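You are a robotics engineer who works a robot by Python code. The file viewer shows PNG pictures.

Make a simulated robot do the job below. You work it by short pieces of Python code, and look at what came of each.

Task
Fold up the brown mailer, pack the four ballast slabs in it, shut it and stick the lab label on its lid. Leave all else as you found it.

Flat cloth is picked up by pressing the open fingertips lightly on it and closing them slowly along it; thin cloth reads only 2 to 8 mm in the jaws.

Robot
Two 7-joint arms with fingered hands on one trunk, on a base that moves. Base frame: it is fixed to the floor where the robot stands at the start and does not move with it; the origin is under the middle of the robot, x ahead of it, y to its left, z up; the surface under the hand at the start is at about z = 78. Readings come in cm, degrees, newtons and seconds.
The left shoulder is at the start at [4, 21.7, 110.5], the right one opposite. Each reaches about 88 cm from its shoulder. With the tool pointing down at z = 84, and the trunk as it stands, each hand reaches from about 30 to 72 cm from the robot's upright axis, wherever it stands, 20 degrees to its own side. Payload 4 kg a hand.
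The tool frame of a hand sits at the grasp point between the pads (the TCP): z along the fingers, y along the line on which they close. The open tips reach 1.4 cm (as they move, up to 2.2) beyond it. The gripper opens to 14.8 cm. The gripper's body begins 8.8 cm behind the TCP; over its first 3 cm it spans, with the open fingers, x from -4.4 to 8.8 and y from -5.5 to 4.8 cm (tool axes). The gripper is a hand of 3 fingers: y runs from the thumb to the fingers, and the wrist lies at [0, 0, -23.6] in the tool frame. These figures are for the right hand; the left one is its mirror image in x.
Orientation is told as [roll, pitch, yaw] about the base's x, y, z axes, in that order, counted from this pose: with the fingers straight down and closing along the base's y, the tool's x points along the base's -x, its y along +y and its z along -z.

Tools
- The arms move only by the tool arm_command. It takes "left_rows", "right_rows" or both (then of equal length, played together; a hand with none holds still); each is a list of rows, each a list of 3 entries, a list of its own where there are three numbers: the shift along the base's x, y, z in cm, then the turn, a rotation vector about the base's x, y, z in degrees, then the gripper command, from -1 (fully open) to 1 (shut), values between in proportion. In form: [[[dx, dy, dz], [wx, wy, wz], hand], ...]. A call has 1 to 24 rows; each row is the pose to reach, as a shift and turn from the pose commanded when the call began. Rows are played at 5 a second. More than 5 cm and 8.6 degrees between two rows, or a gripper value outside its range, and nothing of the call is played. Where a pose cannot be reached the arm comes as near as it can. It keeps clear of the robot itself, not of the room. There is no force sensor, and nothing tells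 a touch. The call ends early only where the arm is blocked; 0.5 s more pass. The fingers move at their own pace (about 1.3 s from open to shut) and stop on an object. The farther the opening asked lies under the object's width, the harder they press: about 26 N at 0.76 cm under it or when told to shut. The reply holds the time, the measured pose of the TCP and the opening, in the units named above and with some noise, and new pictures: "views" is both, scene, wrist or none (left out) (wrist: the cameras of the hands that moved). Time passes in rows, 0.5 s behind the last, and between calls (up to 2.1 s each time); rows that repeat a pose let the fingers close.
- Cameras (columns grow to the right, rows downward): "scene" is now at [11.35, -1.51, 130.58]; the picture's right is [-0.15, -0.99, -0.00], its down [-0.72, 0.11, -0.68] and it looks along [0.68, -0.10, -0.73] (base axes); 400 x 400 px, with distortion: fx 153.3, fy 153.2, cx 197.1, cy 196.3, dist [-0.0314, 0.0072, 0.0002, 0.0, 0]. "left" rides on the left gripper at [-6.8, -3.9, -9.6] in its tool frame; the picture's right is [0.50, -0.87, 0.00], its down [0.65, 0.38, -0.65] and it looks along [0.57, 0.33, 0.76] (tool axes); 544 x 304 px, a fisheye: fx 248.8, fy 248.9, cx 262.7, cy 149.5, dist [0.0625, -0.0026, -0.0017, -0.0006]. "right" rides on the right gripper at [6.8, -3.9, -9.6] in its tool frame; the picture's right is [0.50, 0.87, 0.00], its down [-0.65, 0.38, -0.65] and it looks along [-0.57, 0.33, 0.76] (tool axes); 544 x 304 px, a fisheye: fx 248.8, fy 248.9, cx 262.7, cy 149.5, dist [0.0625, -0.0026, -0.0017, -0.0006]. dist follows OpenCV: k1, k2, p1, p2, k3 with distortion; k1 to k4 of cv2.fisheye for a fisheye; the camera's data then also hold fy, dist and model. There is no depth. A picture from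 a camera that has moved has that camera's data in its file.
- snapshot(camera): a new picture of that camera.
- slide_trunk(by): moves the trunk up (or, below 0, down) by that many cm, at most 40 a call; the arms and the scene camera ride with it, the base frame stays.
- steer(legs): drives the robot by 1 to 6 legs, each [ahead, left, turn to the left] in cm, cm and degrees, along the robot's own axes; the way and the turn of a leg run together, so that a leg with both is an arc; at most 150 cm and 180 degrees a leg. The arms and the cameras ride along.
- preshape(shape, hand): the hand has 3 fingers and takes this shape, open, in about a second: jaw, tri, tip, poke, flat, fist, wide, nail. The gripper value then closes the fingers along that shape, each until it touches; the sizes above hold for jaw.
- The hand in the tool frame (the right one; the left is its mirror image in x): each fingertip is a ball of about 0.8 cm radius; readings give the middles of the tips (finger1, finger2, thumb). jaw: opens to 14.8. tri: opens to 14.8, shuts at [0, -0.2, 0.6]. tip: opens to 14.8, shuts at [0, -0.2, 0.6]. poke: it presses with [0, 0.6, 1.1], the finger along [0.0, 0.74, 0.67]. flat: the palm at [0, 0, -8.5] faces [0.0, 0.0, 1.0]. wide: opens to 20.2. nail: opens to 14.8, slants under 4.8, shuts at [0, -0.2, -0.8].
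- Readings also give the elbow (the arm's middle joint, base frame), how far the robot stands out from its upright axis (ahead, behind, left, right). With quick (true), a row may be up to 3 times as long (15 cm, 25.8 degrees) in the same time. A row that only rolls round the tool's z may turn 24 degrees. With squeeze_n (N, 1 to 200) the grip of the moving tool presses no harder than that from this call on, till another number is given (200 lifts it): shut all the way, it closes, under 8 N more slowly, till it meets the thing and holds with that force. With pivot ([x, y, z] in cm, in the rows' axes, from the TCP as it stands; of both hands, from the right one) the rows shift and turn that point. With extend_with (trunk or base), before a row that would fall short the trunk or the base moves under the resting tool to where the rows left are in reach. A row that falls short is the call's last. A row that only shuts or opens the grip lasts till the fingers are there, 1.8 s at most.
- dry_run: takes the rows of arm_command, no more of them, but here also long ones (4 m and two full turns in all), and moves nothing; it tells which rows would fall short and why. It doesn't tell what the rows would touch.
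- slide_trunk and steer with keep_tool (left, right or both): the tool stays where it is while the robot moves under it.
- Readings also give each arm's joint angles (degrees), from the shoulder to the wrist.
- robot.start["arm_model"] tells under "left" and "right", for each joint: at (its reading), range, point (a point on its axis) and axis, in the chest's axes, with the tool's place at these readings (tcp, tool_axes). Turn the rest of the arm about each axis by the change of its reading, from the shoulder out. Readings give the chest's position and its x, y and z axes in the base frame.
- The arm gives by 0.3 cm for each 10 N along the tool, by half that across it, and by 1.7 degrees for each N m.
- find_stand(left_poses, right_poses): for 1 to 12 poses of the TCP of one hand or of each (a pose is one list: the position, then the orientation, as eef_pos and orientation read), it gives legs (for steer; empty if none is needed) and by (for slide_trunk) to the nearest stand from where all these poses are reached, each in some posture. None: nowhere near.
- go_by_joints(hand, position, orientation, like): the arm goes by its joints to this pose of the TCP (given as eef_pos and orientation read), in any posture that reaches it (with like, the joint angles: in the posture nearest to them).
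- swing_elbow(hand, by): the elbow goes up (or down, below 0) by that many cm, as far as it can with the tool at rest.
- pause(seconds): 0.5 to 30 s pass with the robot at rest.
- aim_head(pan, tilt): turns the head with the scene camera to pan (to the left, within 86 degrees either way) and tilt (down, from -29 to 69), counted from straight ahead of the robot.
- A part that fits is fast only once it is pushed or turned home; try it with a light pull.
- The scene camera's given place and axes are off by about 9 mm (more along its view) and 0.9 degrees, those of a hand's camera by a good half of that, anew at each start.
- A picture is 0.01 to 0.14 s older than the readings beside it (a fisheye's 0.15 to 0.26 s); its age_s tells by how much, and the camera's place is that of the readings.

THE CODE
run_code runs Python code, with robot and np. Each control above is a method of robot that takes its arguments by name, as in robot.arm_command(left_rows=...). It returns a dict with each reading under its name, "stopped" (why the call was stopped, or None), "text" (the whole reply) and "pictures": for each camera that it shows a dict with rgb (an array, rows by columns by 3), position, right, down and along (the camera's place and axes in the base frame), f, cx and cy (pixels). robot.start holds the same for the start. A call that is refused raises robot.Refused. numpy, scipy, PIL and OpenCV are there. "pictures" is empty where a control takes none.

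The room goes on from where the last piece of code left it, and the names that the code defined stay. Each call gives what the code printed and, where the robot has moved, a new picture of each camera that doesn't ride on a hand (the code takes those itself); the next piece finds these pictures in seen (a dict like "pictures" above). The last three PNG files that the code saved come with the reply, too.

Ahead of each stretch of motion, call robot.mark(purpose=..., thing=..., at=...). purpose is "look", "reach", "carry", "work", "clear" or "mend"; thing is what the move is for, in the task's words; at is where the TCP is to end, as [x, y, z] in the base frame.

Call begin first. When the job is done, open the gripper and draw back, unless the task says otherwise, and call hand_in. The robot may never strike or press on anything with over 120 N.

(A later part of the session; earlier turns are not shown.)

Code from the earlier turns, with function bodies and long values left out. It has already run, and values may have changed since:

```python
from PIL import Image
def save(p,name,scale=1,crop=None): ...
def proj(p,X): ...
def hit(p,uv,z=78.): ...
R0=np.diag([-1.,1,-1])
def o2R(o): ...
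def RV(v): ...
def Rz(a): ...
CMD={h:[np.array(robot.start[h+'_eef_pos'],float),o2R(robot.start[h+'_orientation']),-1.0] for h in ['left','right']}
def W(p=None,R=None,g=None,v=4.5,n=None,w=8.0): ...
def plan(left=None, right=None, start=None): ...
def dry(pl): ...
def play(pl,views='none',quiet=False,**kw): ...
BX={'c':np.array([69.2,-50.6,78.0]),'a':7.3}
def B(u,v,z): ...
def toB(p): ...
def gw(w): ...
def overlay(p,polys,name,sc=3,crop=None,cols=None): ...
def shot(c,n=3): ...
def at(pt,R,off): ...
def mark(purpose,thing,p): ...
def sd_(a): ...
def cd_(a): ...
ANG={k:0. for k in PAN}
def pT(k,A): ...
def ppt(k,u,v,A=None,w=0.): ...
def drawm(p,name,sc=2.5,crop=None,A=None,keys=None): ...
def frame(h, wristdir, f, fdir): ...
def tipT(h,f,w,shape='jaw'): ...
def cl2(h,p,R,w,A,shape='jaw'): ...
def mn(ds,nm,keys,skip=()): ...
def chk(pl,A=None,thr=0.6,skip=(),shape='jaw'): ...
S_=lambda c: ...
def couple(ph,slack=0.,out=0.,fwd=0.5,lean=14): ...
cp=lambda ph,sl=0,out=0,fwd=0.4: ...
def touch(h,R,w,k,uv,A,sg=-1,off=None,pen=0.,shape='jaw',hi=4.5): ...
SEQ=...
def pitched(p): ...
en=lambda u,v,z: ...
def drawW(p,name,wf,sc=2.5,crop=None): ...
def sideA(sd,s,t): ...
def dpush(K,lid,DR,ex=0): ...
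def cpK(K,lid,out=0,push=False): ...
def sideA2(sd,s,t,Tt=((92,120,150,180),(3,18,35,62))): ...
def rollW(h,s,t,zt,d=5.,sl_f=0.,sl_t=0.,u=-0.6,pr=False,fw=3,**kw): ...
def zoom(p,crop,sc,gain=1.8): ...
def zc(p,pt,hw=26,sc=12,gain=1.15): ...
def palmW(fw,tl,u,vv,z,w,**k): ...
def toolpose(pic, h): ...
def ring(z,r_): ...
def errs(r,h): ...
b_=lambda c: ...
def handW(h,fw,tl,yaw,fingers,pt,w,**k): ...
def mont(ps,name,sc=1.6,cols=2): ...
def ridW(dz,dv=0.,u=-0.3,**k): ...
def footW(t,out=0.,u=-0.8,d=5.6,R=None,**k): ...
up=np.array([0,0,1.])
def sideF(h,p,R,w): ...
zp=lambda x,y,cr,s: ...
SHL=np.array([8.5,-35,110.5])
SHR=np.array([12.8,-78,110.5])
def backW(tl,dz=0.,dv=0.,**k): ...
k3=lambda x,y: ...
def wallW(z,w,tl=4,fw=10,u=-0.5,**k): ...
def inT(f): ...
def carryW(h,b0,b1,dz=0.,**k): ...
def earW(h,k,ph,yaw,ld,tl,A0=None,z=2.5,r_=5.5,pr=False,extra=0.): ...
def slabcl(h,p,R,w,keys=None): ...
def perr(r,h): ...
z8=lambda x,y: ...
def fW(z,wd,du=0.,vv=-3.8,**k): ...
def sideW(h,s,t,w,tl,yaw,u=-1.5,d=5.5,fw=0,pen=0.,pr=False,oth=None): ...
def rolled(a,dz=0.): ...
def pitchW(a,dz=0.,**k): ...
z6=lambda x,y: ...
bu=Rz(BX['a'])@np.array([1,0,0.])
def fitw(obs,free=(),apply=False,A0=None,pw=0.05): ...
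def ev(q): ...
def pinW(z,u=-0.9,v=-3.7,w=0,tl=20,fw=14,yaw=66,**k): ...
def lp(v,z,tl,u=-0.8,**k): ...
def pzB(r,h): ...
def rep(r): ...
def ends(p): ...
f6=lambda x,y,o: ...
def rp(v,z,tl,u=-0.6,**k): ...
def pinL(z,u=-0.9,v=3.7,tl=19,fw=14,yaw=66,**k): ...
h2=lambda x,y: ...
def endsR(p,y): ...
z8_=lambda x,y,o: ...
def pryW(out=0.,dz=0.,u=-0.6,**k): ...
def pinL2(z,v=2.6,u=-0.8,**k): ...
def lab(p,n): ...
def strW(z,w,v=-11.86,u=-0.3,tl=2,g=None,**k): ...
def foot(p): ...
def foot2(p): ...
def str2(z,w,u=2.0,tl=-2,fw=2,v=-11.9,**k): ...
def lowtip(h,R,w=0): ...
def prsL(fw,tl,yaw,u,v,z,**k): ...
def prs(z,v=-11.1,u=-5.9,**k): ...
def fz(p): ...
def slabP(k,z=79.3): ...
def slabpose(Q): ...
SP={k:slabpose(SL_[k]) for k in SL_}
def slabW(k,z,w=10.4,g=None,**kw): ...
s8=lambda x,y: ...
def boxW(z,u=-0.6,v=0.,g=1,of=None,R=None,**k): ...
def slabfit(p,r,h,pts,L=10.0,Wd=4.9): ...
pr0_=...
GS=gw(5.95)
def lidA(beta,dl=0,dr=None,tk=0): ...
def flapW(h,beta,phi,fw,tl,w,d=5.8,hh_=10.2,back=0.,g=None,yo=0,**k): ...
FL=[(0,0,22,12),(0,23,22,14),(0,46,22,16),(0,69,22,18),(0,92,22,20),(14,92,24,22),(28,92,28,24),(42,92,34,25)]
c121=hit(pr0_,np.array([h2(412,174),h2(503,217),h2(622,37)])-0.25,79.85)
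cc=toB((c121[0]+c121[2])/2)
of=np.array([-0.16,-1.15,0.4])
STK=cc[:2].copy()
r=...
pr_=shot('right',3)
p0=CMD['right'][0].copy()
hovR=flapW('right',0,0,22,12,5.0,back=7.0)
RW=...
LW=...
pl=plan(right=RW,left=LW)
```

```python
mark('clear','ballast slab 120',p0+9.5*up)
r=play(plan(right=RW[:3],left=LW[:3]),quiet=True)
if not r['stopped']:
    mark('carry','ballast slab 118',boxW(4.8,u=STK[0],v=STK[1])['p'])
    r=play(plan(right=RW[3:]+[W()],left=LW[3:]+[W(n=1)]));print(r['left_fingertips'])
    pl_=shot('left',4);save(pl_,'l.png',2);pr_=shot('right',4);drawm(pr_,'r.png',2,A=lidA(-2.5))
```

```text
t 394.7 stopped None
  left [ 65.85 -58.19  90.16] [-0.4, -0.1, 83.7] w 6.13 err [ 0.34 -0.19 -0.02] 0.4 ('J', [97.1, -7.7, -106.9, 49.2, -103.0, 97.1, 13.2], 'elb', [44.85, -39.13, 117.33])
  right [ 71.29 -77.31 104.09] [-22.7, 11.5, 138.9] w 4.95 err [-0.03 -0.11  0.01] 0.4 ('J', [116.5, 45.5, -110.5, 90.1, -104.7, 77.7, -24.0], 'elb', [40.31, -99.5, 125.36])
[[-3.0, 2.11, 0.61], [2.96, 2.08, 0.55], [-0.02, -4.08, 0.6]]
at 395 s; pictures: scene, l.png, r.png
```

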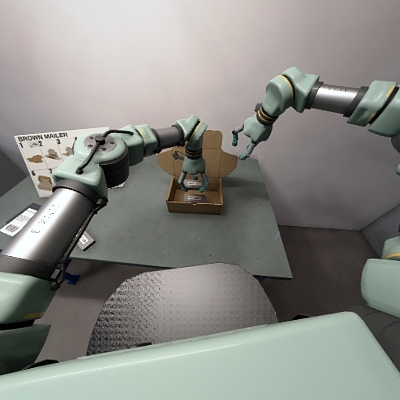

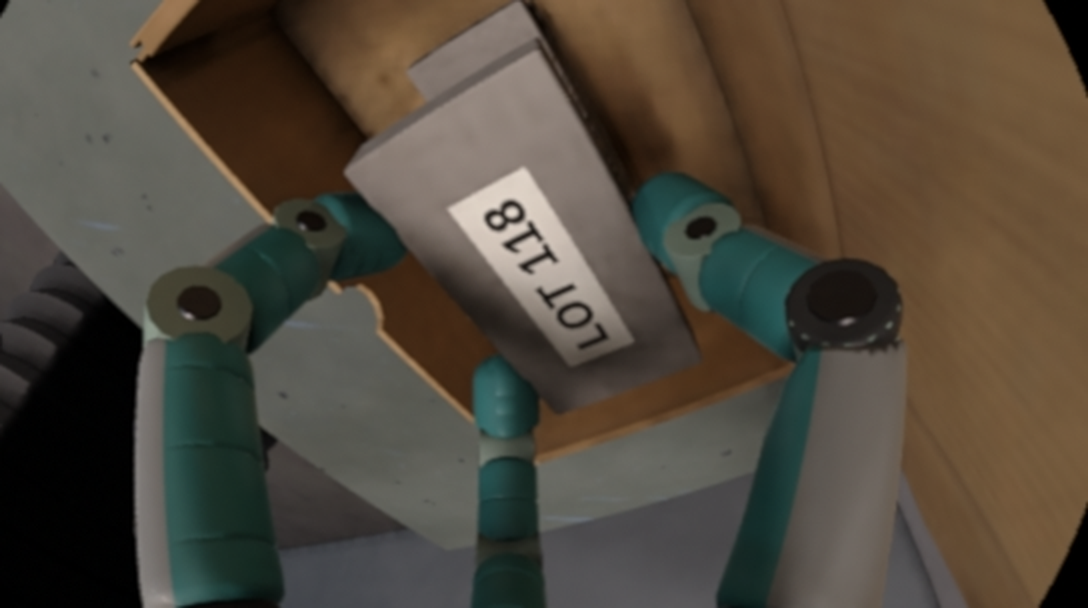

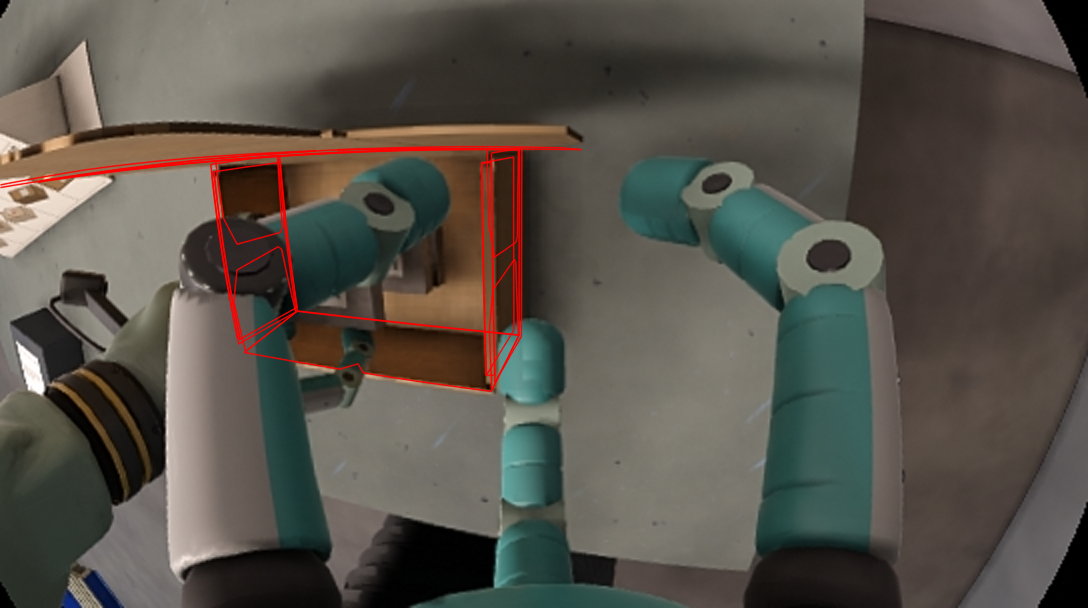

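```python
q118=slabfit(pl_,r,'left',[(-1,-1,h2(540,48)),(1,-1,h2(700,363)),(1,1,h2(557,413)),(-1,1,h2(349,177))])
of=q118[:3].copy();Rb=Rz(BX['a']+90)@R0@RV(-q118[3:]*np.array([0.7,0.7,1]))
eL=Rz(-BX['a'])@(np.array(r['left_eef_pos'])-CMD['left'][0])
kw=dict(of=of,R=Rb,g=gw(6.1),u=STK[0]-eL[0]*0.7,v=STK[1]+0.1)
r=play(plan(left=[boxW(6.2,**kw),boxW(4.65,**kw),W(n=1)]),quiet=True)
errs(r,'left');print(np.round(toB(np.array(r['left_eef_pos'])+o2R(r['left_orientation'])@of),2))
pl_=shot('left',3);save(pl_,'l.png',2)
```

```text
top centre (tool) [ 0.08 -1.17  0.09] rot [-1.2 -0.6 -0.1] res [ 0.2  2.2  0.5 -1.2  0.7  0.9 -1.3 -2.1]
err box [ 0.17 -0.01  0.08] rot [ 0.1 -0.2 -0.3]
[-0.85  0.27  4.74]
at 396 s; pictures: scene, l.png
```

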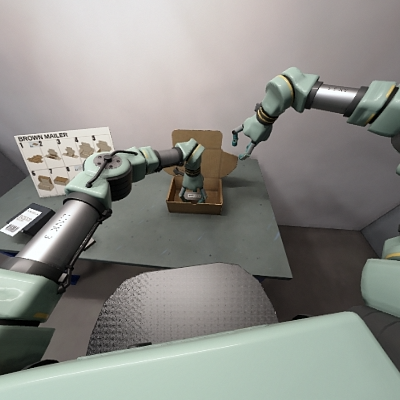

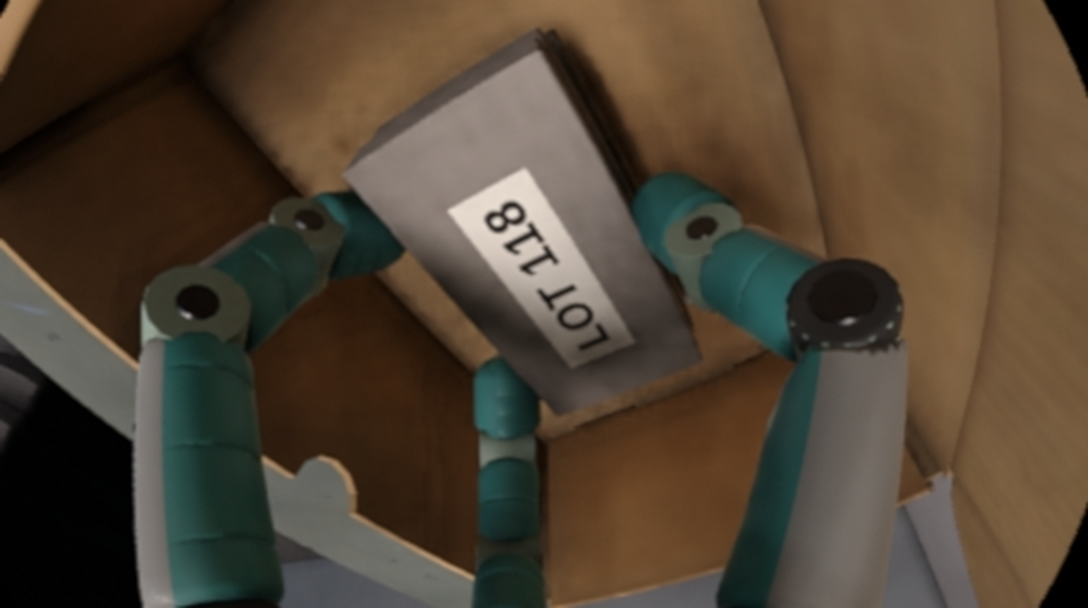

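```python
p0=CMD['left'][0].copy()
LW=[W(p0-0.08*up,g=gw(9.0),n=2),W(n=1),W(p0+8.0*up,g=gw(9.0)),W(B(-12,14,13),Rz(72)@R0,gw(10.4)),W(B(-22,36,9),Rz(56)@R0),slabW(119,5.5)]
pl=plan(left=LW);chk(pl,A=lidA(-4),thr=1.0);d=dry(pl)
if 'every row' in d['text']:
    mark('clear','ballast slab 118',p0+8*up);r=play(plan(left=LW[:3]),quiet=True)
    pl0_=shot('left',2)
    mark('reach','ballast slab 119',slabW(119,1.0)['p']);r=play(plan(left=LW[3:]+[W(n=1)]))
    pl_=shot('left',3);overlay(pl_,[proj(pl_,np.vstack([slabP(119,79.5),slabP(119,79.5)[:1]]))],'l.png',2);save(pl0_,'l0.png',2)
```

```text
18 rows; every row is in reach
left fingertips at the last pose, as now bent (base frame): [[48.0, -7.9, 83.5], [44.5, -12.6, 83.6], [51.2, -14.0, 83.6]]
t 403.2 stopped None
  left [ 47.97 -11.67  84.18] [-0.4, 0.0, 53.2] w 10.27 err [ 0.44 -0.14  0.  ] 0.4 ('J', [104.8, 65.2, -121.4, 102.4, -111.9, 83.8, -31.3], 'elb', [22.66, -1.66, 117.06])
  right [ 71.31 -77.14 104.04] [-22.7, 11.5, 138.9] w 4.95 err [-0.01  0.06 -0.04] 0.4 ('J', [116.3, 45.4, -110.5, 89.8, -104.6, 77.6, -24.2], 'elb', [40.31, -99.45, 124.94])
at 403 s; pictures: scene, l.png, l0.png
```

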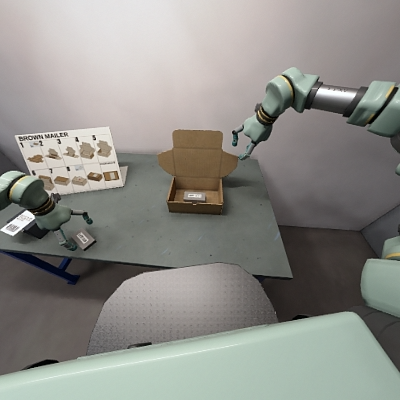

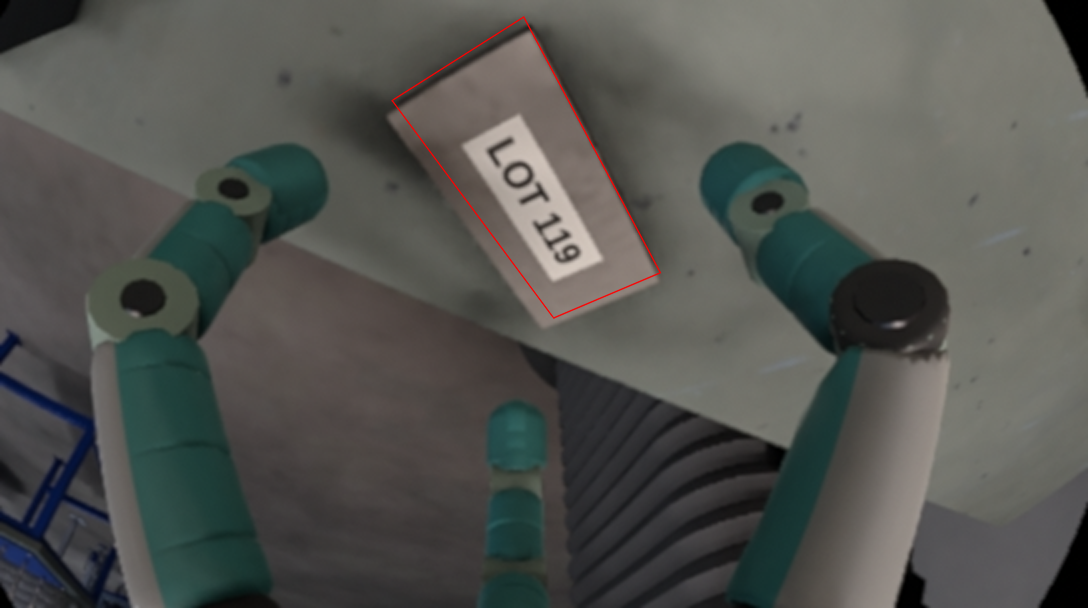

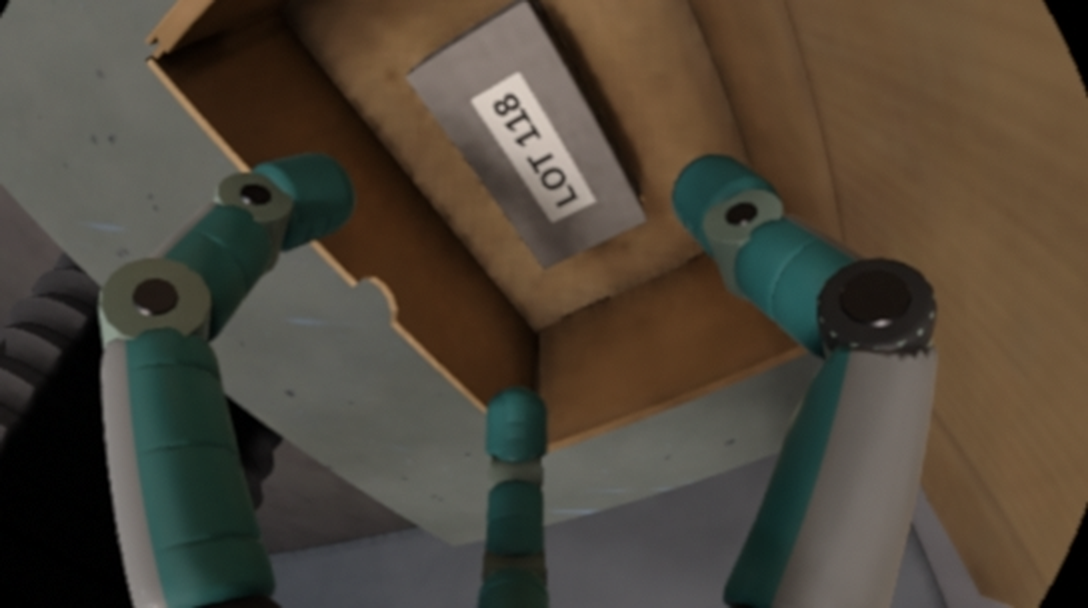

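```python
ps0=shot('scene',10)
q119=hit(pl_,np.array([h2(388,117),h2(531,31),h2(660,283),h2(545,329)])-0.25,79.5);SP[119]=slabpose(q119);print(SP[119])
CMD['left'][0]=CMD['left'][0]+[0.33,-0.1,0]     # standing offset between my bookkeeping and the readings
r=play(plan(left=[slabW(119,2.0),slabW(119,0.95),W(n=1)]),quiet=True);errs(r,'left')
r=play(plan(left=[W(g=gw(6.0))]),quiet=True);print(r['left_fingertips'],r['left_grip_width'])
if 5.9<r['left_grip_width']<7.2:
    mark('carry','ballast slab 119',boxW(6.3,u=STK[0],v=STK[1])['p'])
    LW=[slabW(119,4.0,g=gw(6.0),v=3),W(B(-18,30,11),Rz(62)@R0,v=4),W(B(-8,13,14),Rz(78)@R0,v=4),boxW(12.0,g=gw(6.0),u=STK[0],v=STK[1],v_=0) if False else boxW(12.0,g=gw(6.0),u=STK[0],v=STK[1])]
    chk(plan(left=LW),A=lidA(-4),thr=1.0)
    r=play(plan(left=LW+[W(n=1)]));print(r['left_fingertips'])
    pl_=shot('left',4);save(pl_,'l.png',2)
```

```text
(array([ 47.93, -12.36]), np.float64(52.38609432726628), np.float64(10.132006056642723), np.float64(4.942734453219048))
err box [-0.06  0.01 -0.02] rot [-0.2 -0.2 -0.1]
[[-2.52, 1.81, 0.34], [2.65, 1.73, 0.34], [-0.08, -4.39, 0.65]] 6.2
t 410.2 stopped None
  left [ 65.49 -57.89  90.72] [-0.2, 0.2, 83.4] w 6.16 err [-0.02  0.11  0.04] 0.3 ('J', [98.3, -7.0, -107.5, 50.9, -101.5, 96.8, 13.6], 'elb', [44.94, -38.59, 117.73])
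  right [ 71.28 -77.17 104.01] [-22.6, 11.4, 139.0] w 4.95 err [-0.04  0.03 -0.07] 0.3 ('J', [117.9, 44.9, -112.5, 89.9, -103.0, 76.6, -23.9], 'elb', [40.13, -99.14, 125.7])
[[-2.82, 1.9, 0.46], [2.71, 1.94, 0.51], [-0.05, -4.37, 0.62]]
at 410 s; pictures: scene, l.png
```

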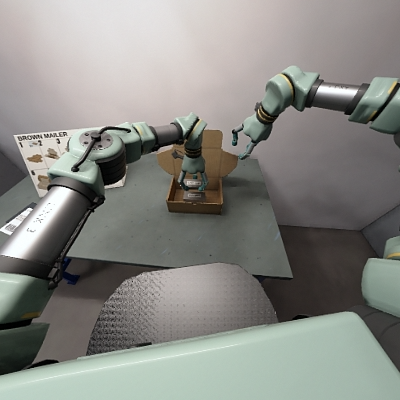

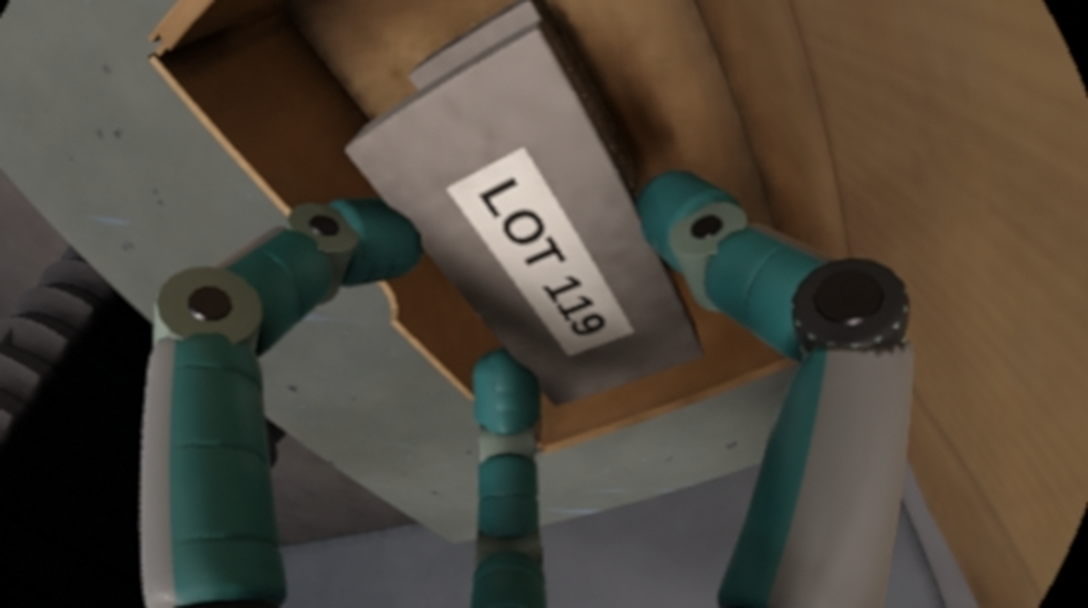

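```python
q=slabfit(pl_,r,'left',[(-1,-1,h2(538,26)),(1,-1,h2(703,355)),(1,1,h2(556,404)),(-1,1,h2(347,152))])
of=q[:3].copy();Rb=Rz(BX['a']+90)@R0@RV(-q[3:]*np.array([0.7,0.7,1]))
kw=dict(of=of,R=Rb,g=gw(6.0),u=STK[0]-0.05,v=STK[1]+0.05)
r=play(plan(left=[boxW(7.7,**kw),boxW(6.15,**kw),W(n=1)]),quiet=True)
errs(r,'left');print(np.round(toB(np.array(r['left_eef_pos'])+o2R(r['left_orientation'])@of),2))
pl_=shot('left',3);save(pl_,'l.png',2)
Image.fromarray(zoom(ps0,(150,120,250,220),10,1.3)).save('s.png')
pr_=shot('right',8);Image.fromarray(zoom(pr_,(0,45,310,105),4,1.6)).save('z.png')
```

```text
top centre (tool) [-0.13 -1.43  0.33] rot [1.2 0.7 0.1] res [ 0.1  1.5  0.3 -0.6  0.6  0.5 -0.9 -1.5]
err box [ 0.17 -0.05  0.02] rot [ 0.1 -0.3  0.1]
[-0.65  0.19  6.18]
at 412 s; pictures: scene, l.png, s.png, z.png
```

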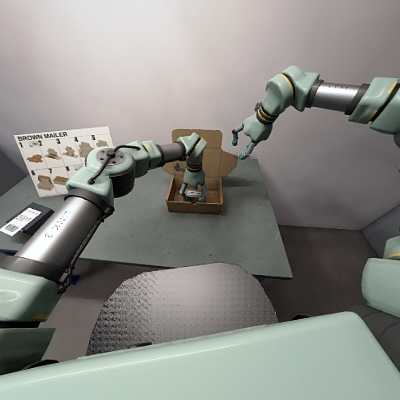

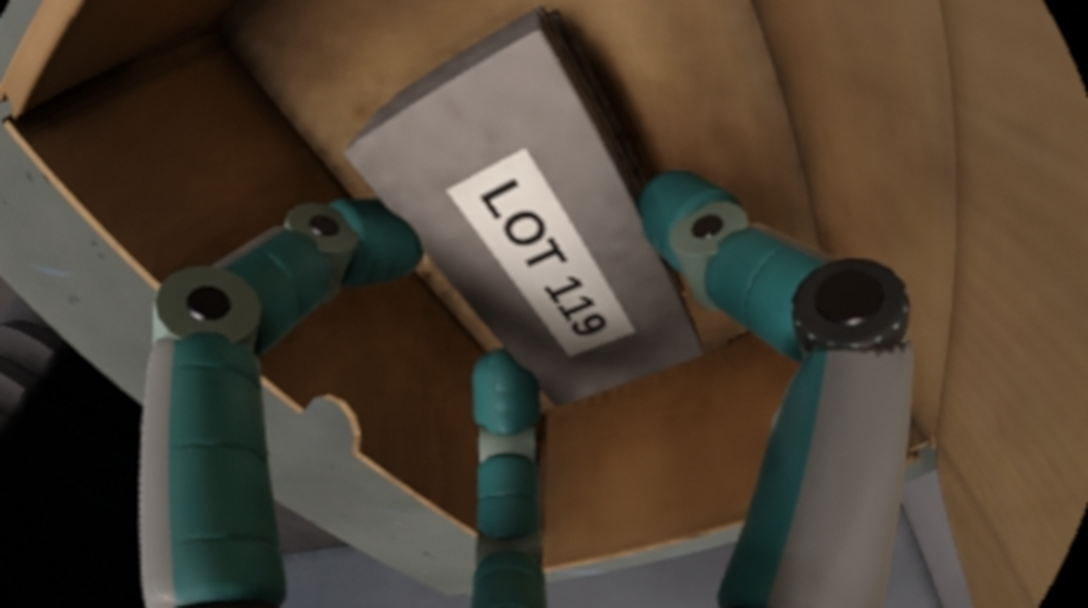

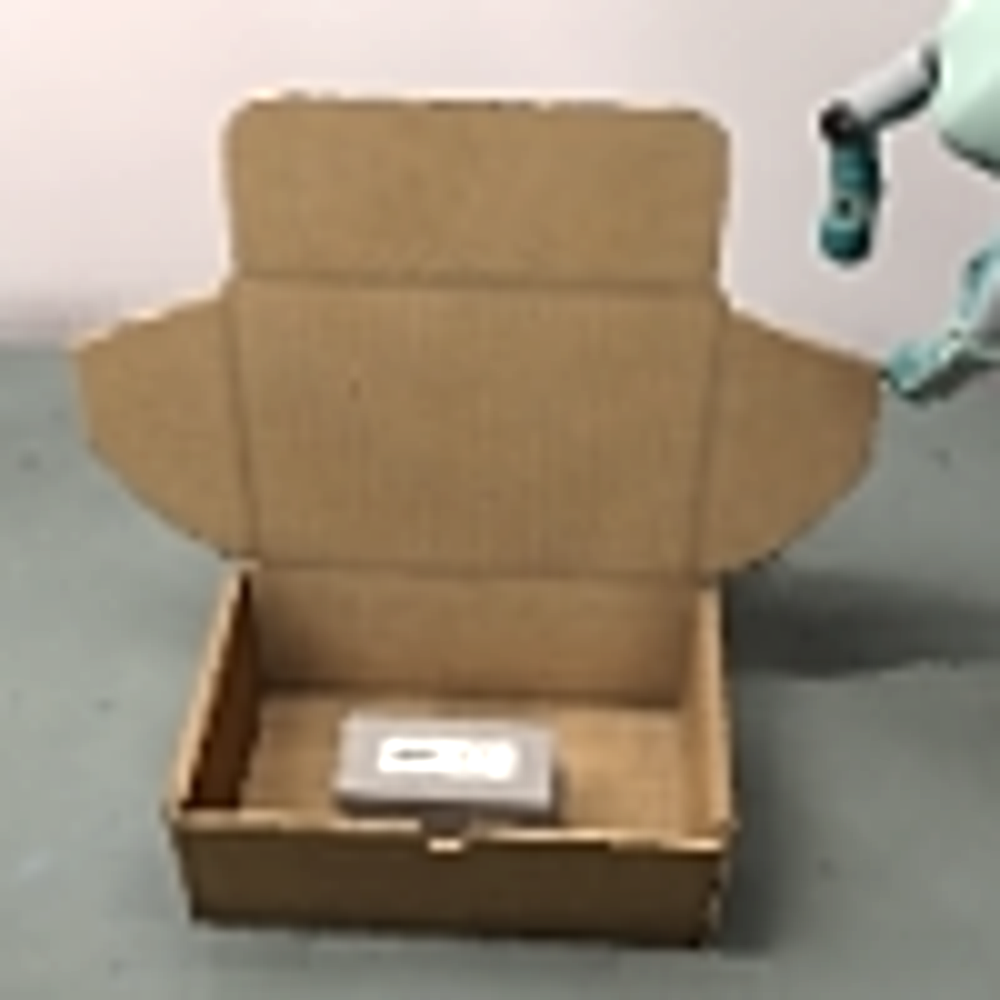

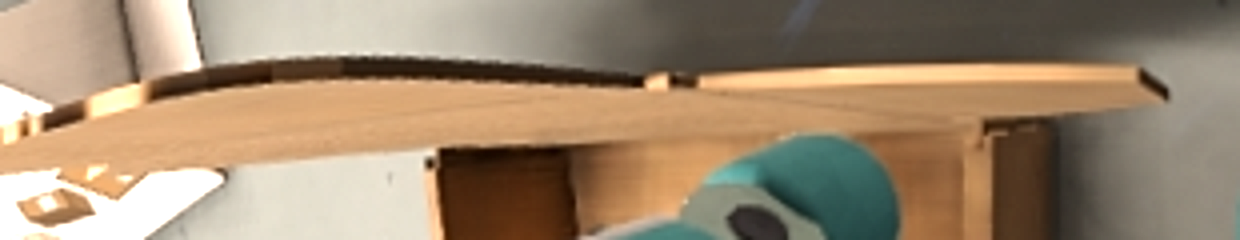

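```python
s10=lambda x,y:(150+x/10,120+y/10);z4=lambda x,y:(x/4,45+y/4)
oS=[('DL',28,18.2,0,s10(74,350)),('DR',28,-18.2,0,s10(884,372)),('lid',31.2,10.8,0,s10(232,278)),('lid',31.2,-10.8,0,s10(724,292)),('F',-7.7,11.55,-.125,s10(193,920)),('F',-7.7,-11.55,-.125,s10(712,947)),('F',-15.97,11.55,0,s10(172,822)),('F',-15.97,-11.55,0,s10(730,842)),('F',-14.9,0,0,s10(447,850))]
oR=[('DR',28,-18.2,0,z4(1140,74)),('DR',22.9,-18.2,0,z4(1168,95)),('lid',31.2,-10.8,0,z4(662,80)),('K',16.1,-11.55,0,z4(995,125)),('SL',7.8,20.1,0,z4(426,165))]
oL=[('F',-15.97,11.55,0,h2(7,119)),('K',16.1,-11.55,0,h2(930,449)),('SL',-7.8,20.1,0,h2(1,95))]
A1=fitw([(ps0,oS),(pr_,oR),(pl_,oL[:2])],['F','K','lid','DL','DR'],A0=dict(ANG,DL=0,DR=0),apply=True)
B0=ANG['K']+ANG['lid']-90;print('beta0',B0)
drawm(pr_,'r.png',2)
```

```text
pose [ 67.09 -58.66] -5.46 {'F': 89.0, 'K': 85.9, 'lid': -0.8, 'DL': 4.4, 'DR': -0.7} dz [-0.14  0.12 -0.01] res [-1.1 -0.3  0.8 -0.8 -0.9 -0.2  0.6 -0.2  1.2  1.2 -0.5  0.8  0.7 -0.8 -0.1 -0.5  0.5 -0.8 -0.2 -0.1  1.1  0.2  0.2  0.  -4.1 -2.2 -0.  -0.4 -0.4
  0.1 -0.8 -0.1]
beta0 -4.867030012713258
at 412 s; pictures: r.png
```

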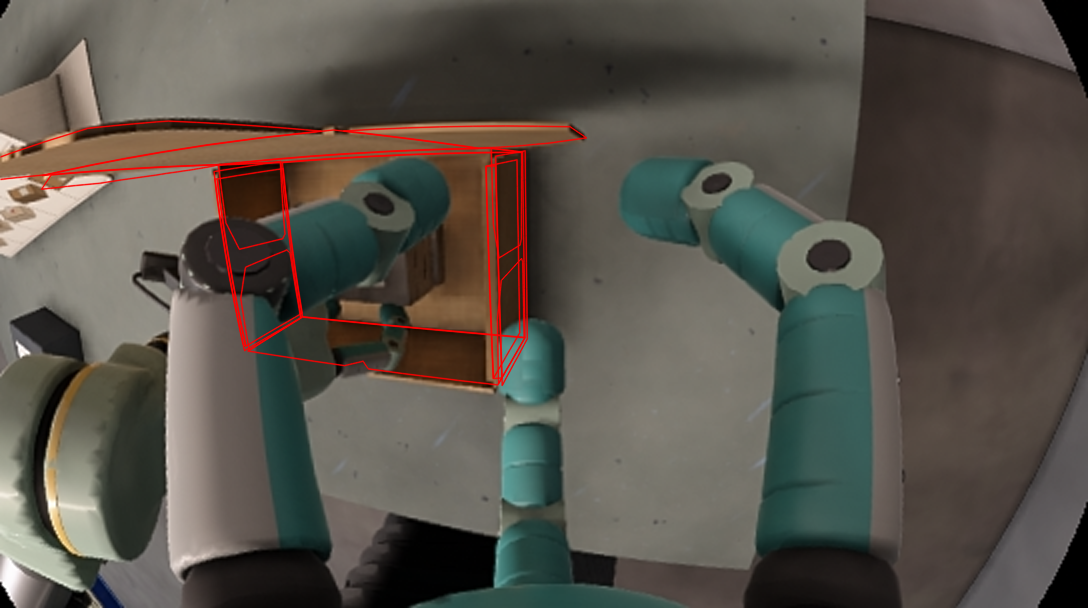

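```python
p0=CMD['left'][0].copy();B0=-4.5
hovL=flapW('left',B0,0,22,12,5.0,back=6.0)
LW=[W(p0-0.15*up,g=gw(9.0),n=2),W(n=1),W(p0+6.5*up,g=gw(9.0)),W(B(-4,9,19),Rz(66)@R0,gw(7)),W(B(-1,17,25),hovL['R'],gw(5)),hovL]
pl=plan(left=LW);chk(pl,A=lidA(B0),thr=1.2);d=dry(plan(left=LW+[flapW('left',b,ph,fw,tl,0.9) for b,ph,fw,tl in [(B0,0,22,12)]+FL[1:]]))
if 'every row' in d['text']:
    mark('clear','ballast slab 119',p0+6.5*up);r=play(plan(left=LW[:3]),quiet=True)
    pl0_=shot('left',3)
    mark('reach','left side flap of the lid',hovL['p']);r=play(plan(left=LW[3:]+[W(n=1)]))
    pl_=shot('left',6);pr_=shot('right',6);ps=shot('scene',8);drawm(pl_,'l.png',2);drawm(pr_,'r.png',2);save(pl0_,'l0.png',2)
```

```text
33 rows; every row is in reach
left fingertips at the last pose, as now bent (base frame): [[63.1, -46.2, 88.1], [64.0, -50.4, 91.3], [69.0, -45.9, 91.4]]
t 418.1 stopped None
  left [ 76.25 -41.22 103.03] [-22.7, -10.7, 30.1] w 4.93 err [ 0.03  0.18 -0.09] 0.4 ('J', [104.8, 17.2, -100.1, 55.0, -96.4, 80.9, -54.2], 'elb', [42.44, -23.47, 122.39])
  right [ 71.2  -77.18 103.99] [-22.6, 11.4, 138.9] w 4.95 err [-0.12  0.02 -0.09] 0.3 ('J', [117.9, 45.0, -112.5, 89.9, -103.0, 76.6, -24.0], 'elb', [40.34, -99.24, 125.62])
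at 418 s; pictures: scene, l.png, r.png, l0.png
```

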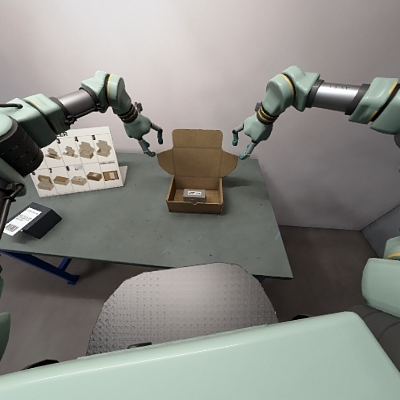

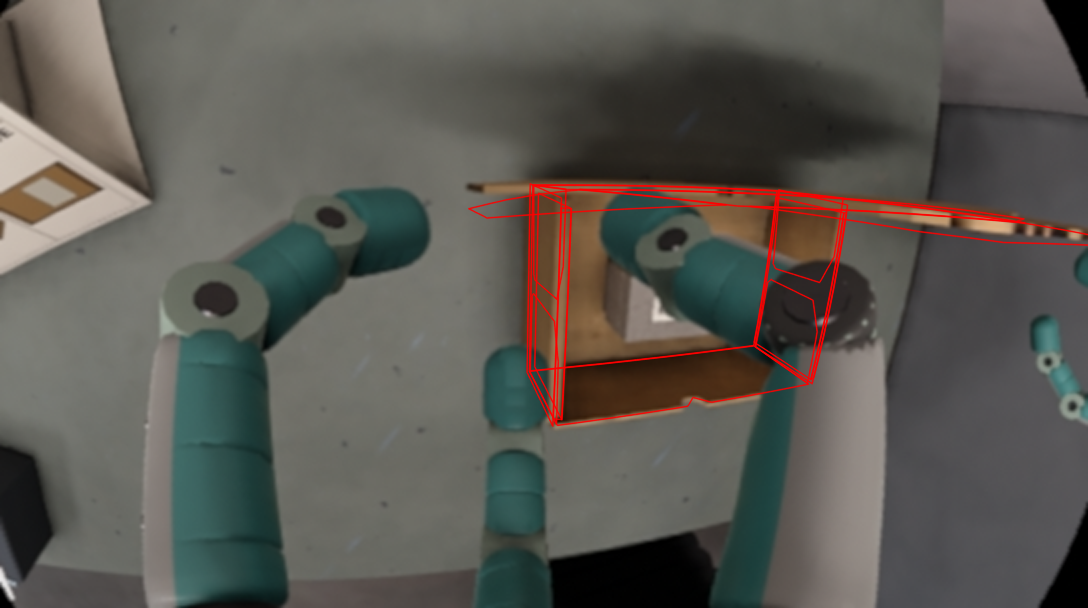

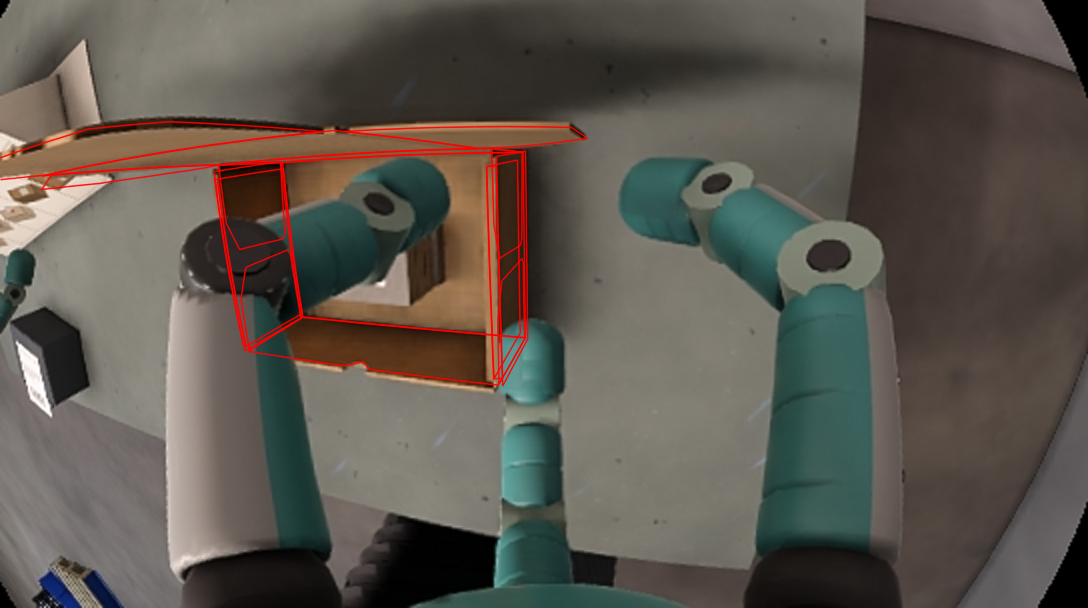

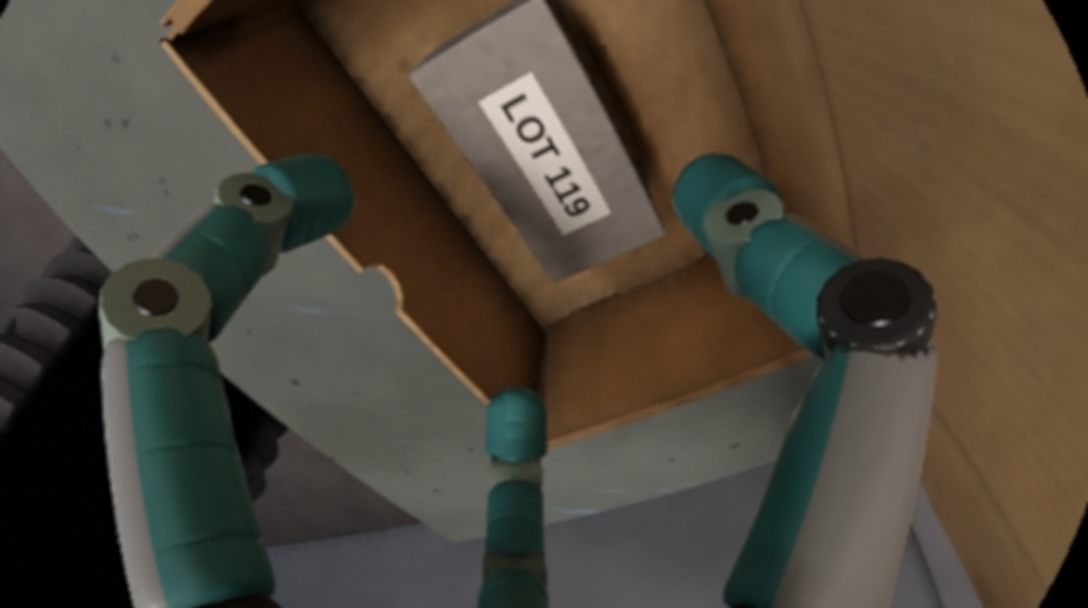

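```python
oL=[('DL',22.9,18.2,0,h2(467,187)),('DL',28,18.2,0,h2(485,187)),('F',-15.97,11.55,0,h2(553,425)),('F',-14.9,0,0,h2(694,400)),('SL',-7.8,11.75,-.125,h2(528,369)),('base',-7.58,-11.03,.125,h2(755,345))][:5]
oR=[('DR',28,-18.2,0,z4(1140,74)),('DR',22.9,-18.2,0,z4(1168,95)),('lid',31.2,-10.8,0,z4(662,80)),('K',16.1,-11.55,0,z4(995,125)),('F',-15.97,-11.55,0,h2(494,390)),('F',-14.9,0,0,h2(360,363)),('SR',-7.8,-11.75,-.125,h2(523,338))]
A1=fitw([(ps0,oS),(pr_,oR),(pl_,oL)],['F','K','lid','DL','DR'],A0=dict(ANG,DL=0,DR=0),apply=True)
B0=ANG['K']+ANG['lid']-90;print('beta0',B0)
drawm(pl_,'l.png',4,crop=(220,70,470,230));drawm(pr_,'r.png',4,crop=(90,45,340,205))
```

```text
pose [ 67.4  -58.54] -6.16 {'F': 85.9, 'K': 88.5, 'lid': -4.2, 'DL': -1.0, 'DR': -2.0} dz [-0.19  0.15  0.13] res [-0.6 -1.3  0.6 -0.7 -0.8 -0.4  0.5 -0.1  0.8  0.5 -1.1  0.5  0.1 -0.7 -0.7  0.1 -0.1 -0.6 -0.2 -0.5  1.   0.7  0.   0.1 -4.3 -0.2  0.3 -0.3  0.1
 -0.   1.4 -0.   0.1 -0.1  0.2  0.1  0.6  0.9 -1.6 -0.2 -2.4 -0.2]
beta0 -5.726408936021784
at 418 s; pictures: l.png, r.png
```

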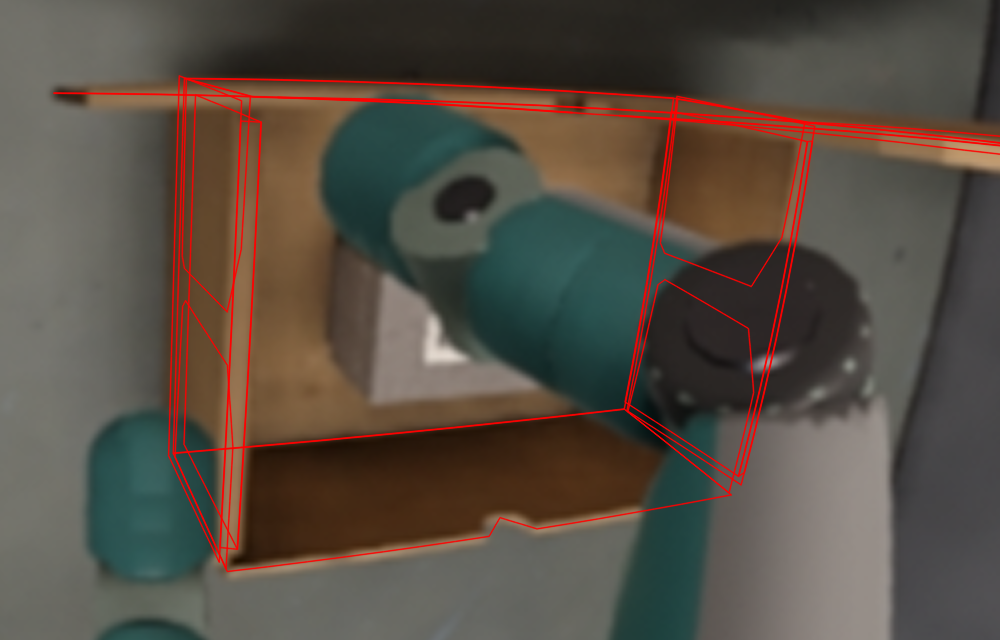

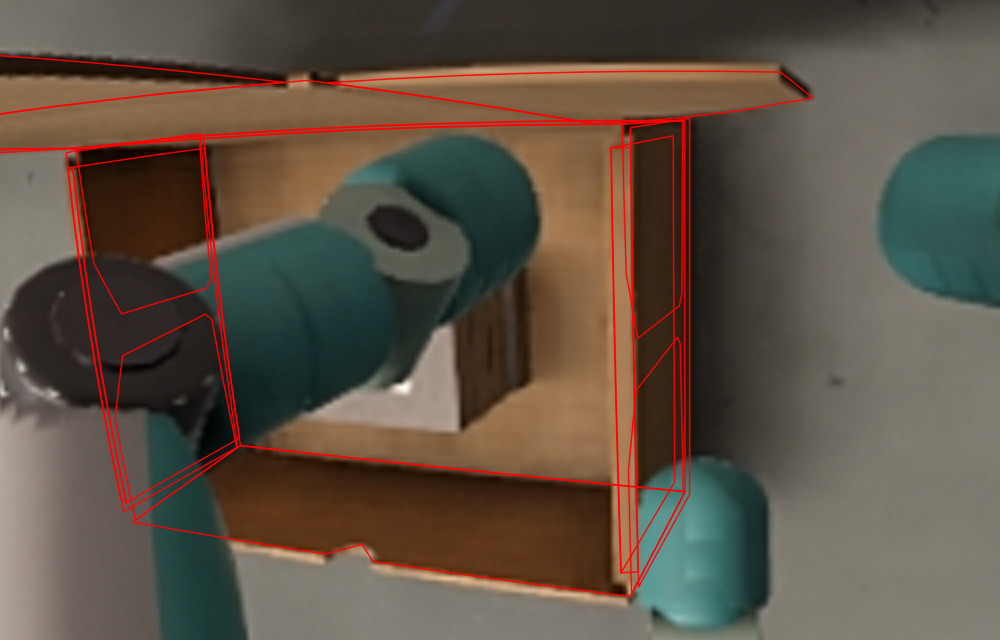

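```python
def both(f): return dict(left=[f('left',*a) for a in SEQ],right=[f('right',*a) for a in SEQ])
def flapUp(h,dz,w):
    x=flapW(h,B0,-1.5,22,12,w);x['p']=x['p']+dz*(up*cd_(B0)-bu*sd_(B0));x['v']=3;return x
SEQ=[(4.6,5.0),(2,5.0),(0,5.0)];ap=both(flapUp)
chk(plan(**ap),A=lidA(B0,-1.5),thr=1.0)
SEQ=[(-4,15,22,13),(-6,35,22,15),(-8,55,22,17),(-8,75,22,19),(-8,93,22,20)]
fold=both(lambda h,b,ph,fw,tl: flapW(h,b,ph,fw,tl,0.6,g=1,v=2.5))
SEQ=[(5,93,23,21),(18,93,25,22),(30,93,29,24),(42,93,34,25)]
pull=both(lambda h,b,ph,fw,tl: flapW(h,b,ph,fw,tl,0.6,g=1,v=2.5))
d=dry(plan(**{h:ap[h]+fold[h]+pull[h] for h in ap}))
print(len(plan(start={h:[ap[h][-1]['p'],ap[h][-1]['R'],1] for h in ap},**fold)['left']))
```

```text
25 rows; every row is in reach
left fingertips at the last pose, as now bent (base frame): [[63.5, -46.0, 88.1], [64.4, -50.4, 91.4], [68.2, -46.2, 91.1]]
right fingertips at the last pose, as now bent (base frame): [[60.9, -70.0, 88.1], [62.8, -65.8, 91.5], [65.6, -70.8, 91.2]]
15
at 418 s; pictures: scene
```

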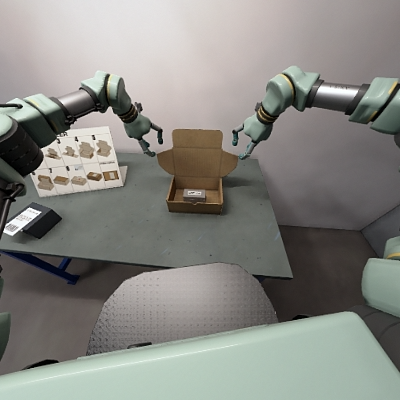

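```python
mark('reach','side flaps of the lid',ap['right'][-1]['p'])
cl={h:[flapW(h,B0,-1,22,12,0.6,g=1,n=3),W(n=2)] for h in ap}
r=play(plan(**{h:ap[h] for h in ap}),quiet=True)
if not r['stopped']:
    r=play(plan(**cl),squeeze_n=13);print(r['left_fingertips'],r['right_fingertips'])
    pl_=shot('left',3);pr_=shot('right',3);drawm(pl_,'l.png',2,keys=['lid','DL','DR','K','tuck']);drawm(pr_,'r.png',2,keys=['lid','DL','DR','K','tuck'])
```

```text
t 422.0 stopped None
  left [ 78.12 -42.81  97.46] [-22.8, -11.1, 29.1] w 0.28 err [-0.1   0.05 -0.02] 0.5 ('J', [98.8, 13.4, -100.0, 49.0, -96.5, 76.0, -56.2], 'elb', [43.68, -25.79, 118.71])
  right [ 74.7  -76.14  97.59] [-22.5, 11.1, 139.0] w 0.03 err [0.07 0.03 0.11] 0.3 ('J', [108.6, 41.3, -111.7, 82.9, -103.9, 69.8, -23.7], 'elb', [42.65, -97.38, 122.1])
[[-0.51, 0.25, 0.46], [1.06, 0.71, 0.5], [0.02, -0.7, 0.53]] [[0.58, 0.32, 0.49], [-1.14, 0.71, 0.56], [-0.02, -0.63, 0.58]]
at 422 s; pictures: scene, l.png, r.png
```

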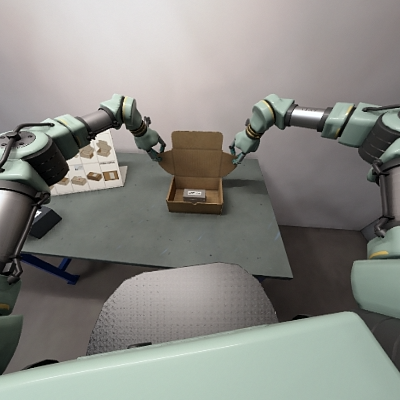

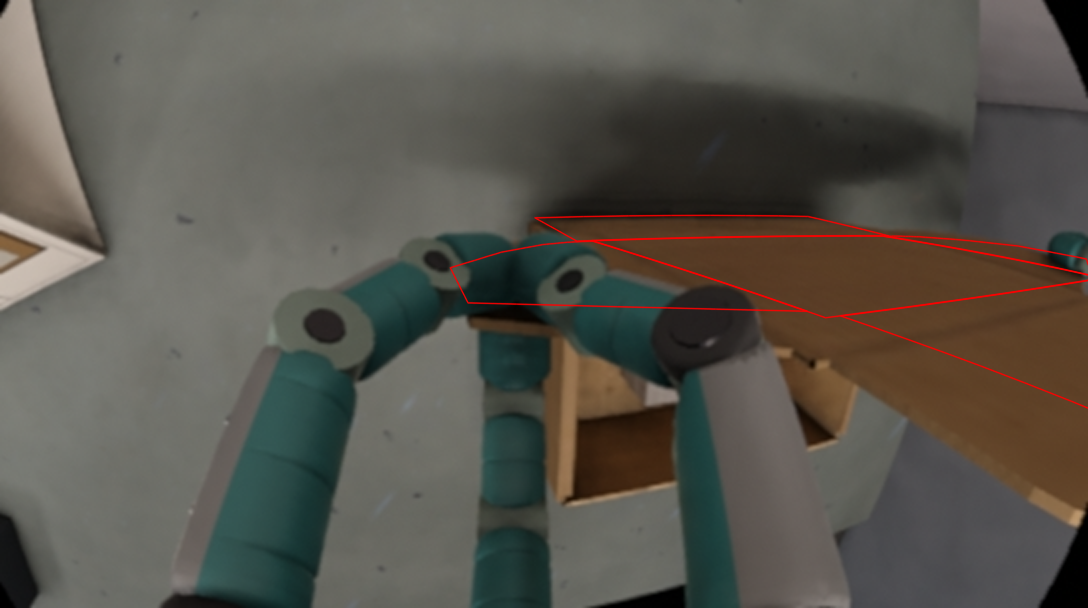

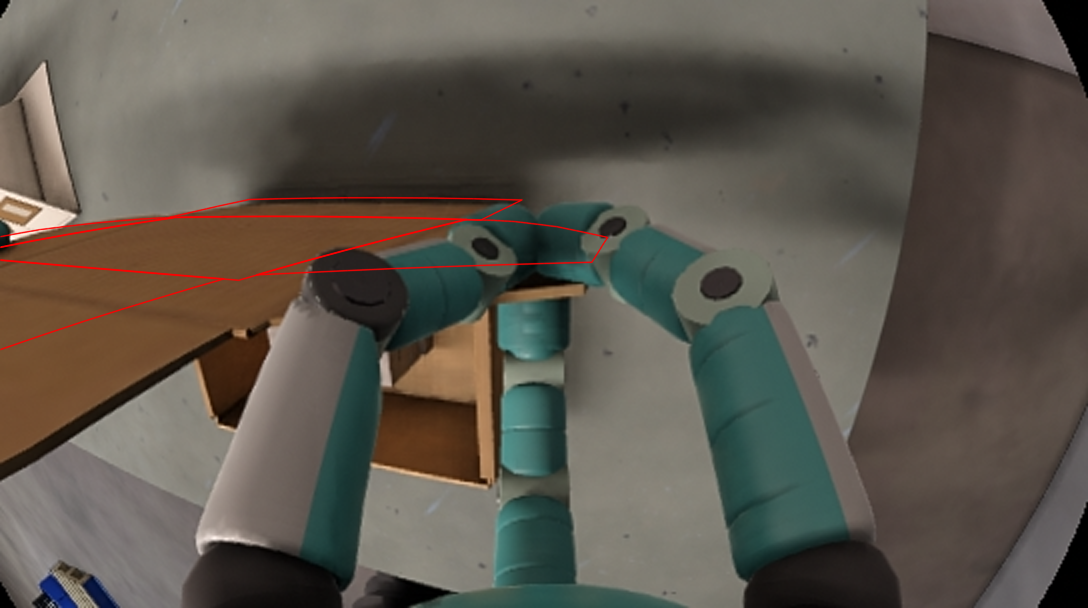

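```python
mark('work','side flaps of the lid',fold['right'][-1]['p'])
r=play(plan(**{h:fold[h][:3] for h in ap}),quiet=True);errs(r,'left');errs(r,'right');print(r['left_fingertips'],r['right_fingertips'])
pl_=shot('left',3);pr_=shot('right',3);A=lidA(-8,55)
drawm(pl_,'l.png',2,A=A,keys=['lid','DL','DR','K','tuck','F']);drawm(pr_,'r.png',2,A=A,keys=['lid','DL','DR','K','tuck','F'])
```

```text
err box [-0.01  0.18 -0.26] rot [ 0.1 -0.2  0.2]
err box [ 0.07 -0.15 -0.13] rot [-0.   0.  -0.4]
[[-0.44, 0.2, 0.51], [0.87, 0.54, 0.48], [0.02, -0.7, 0.53]] [[0.51, 0.28, 0.5], [-0.88, 0.67, 0.53], [-0.03, -0.53, 0.48]]
at 425 s; pictures: scene, l.png, r.png
```

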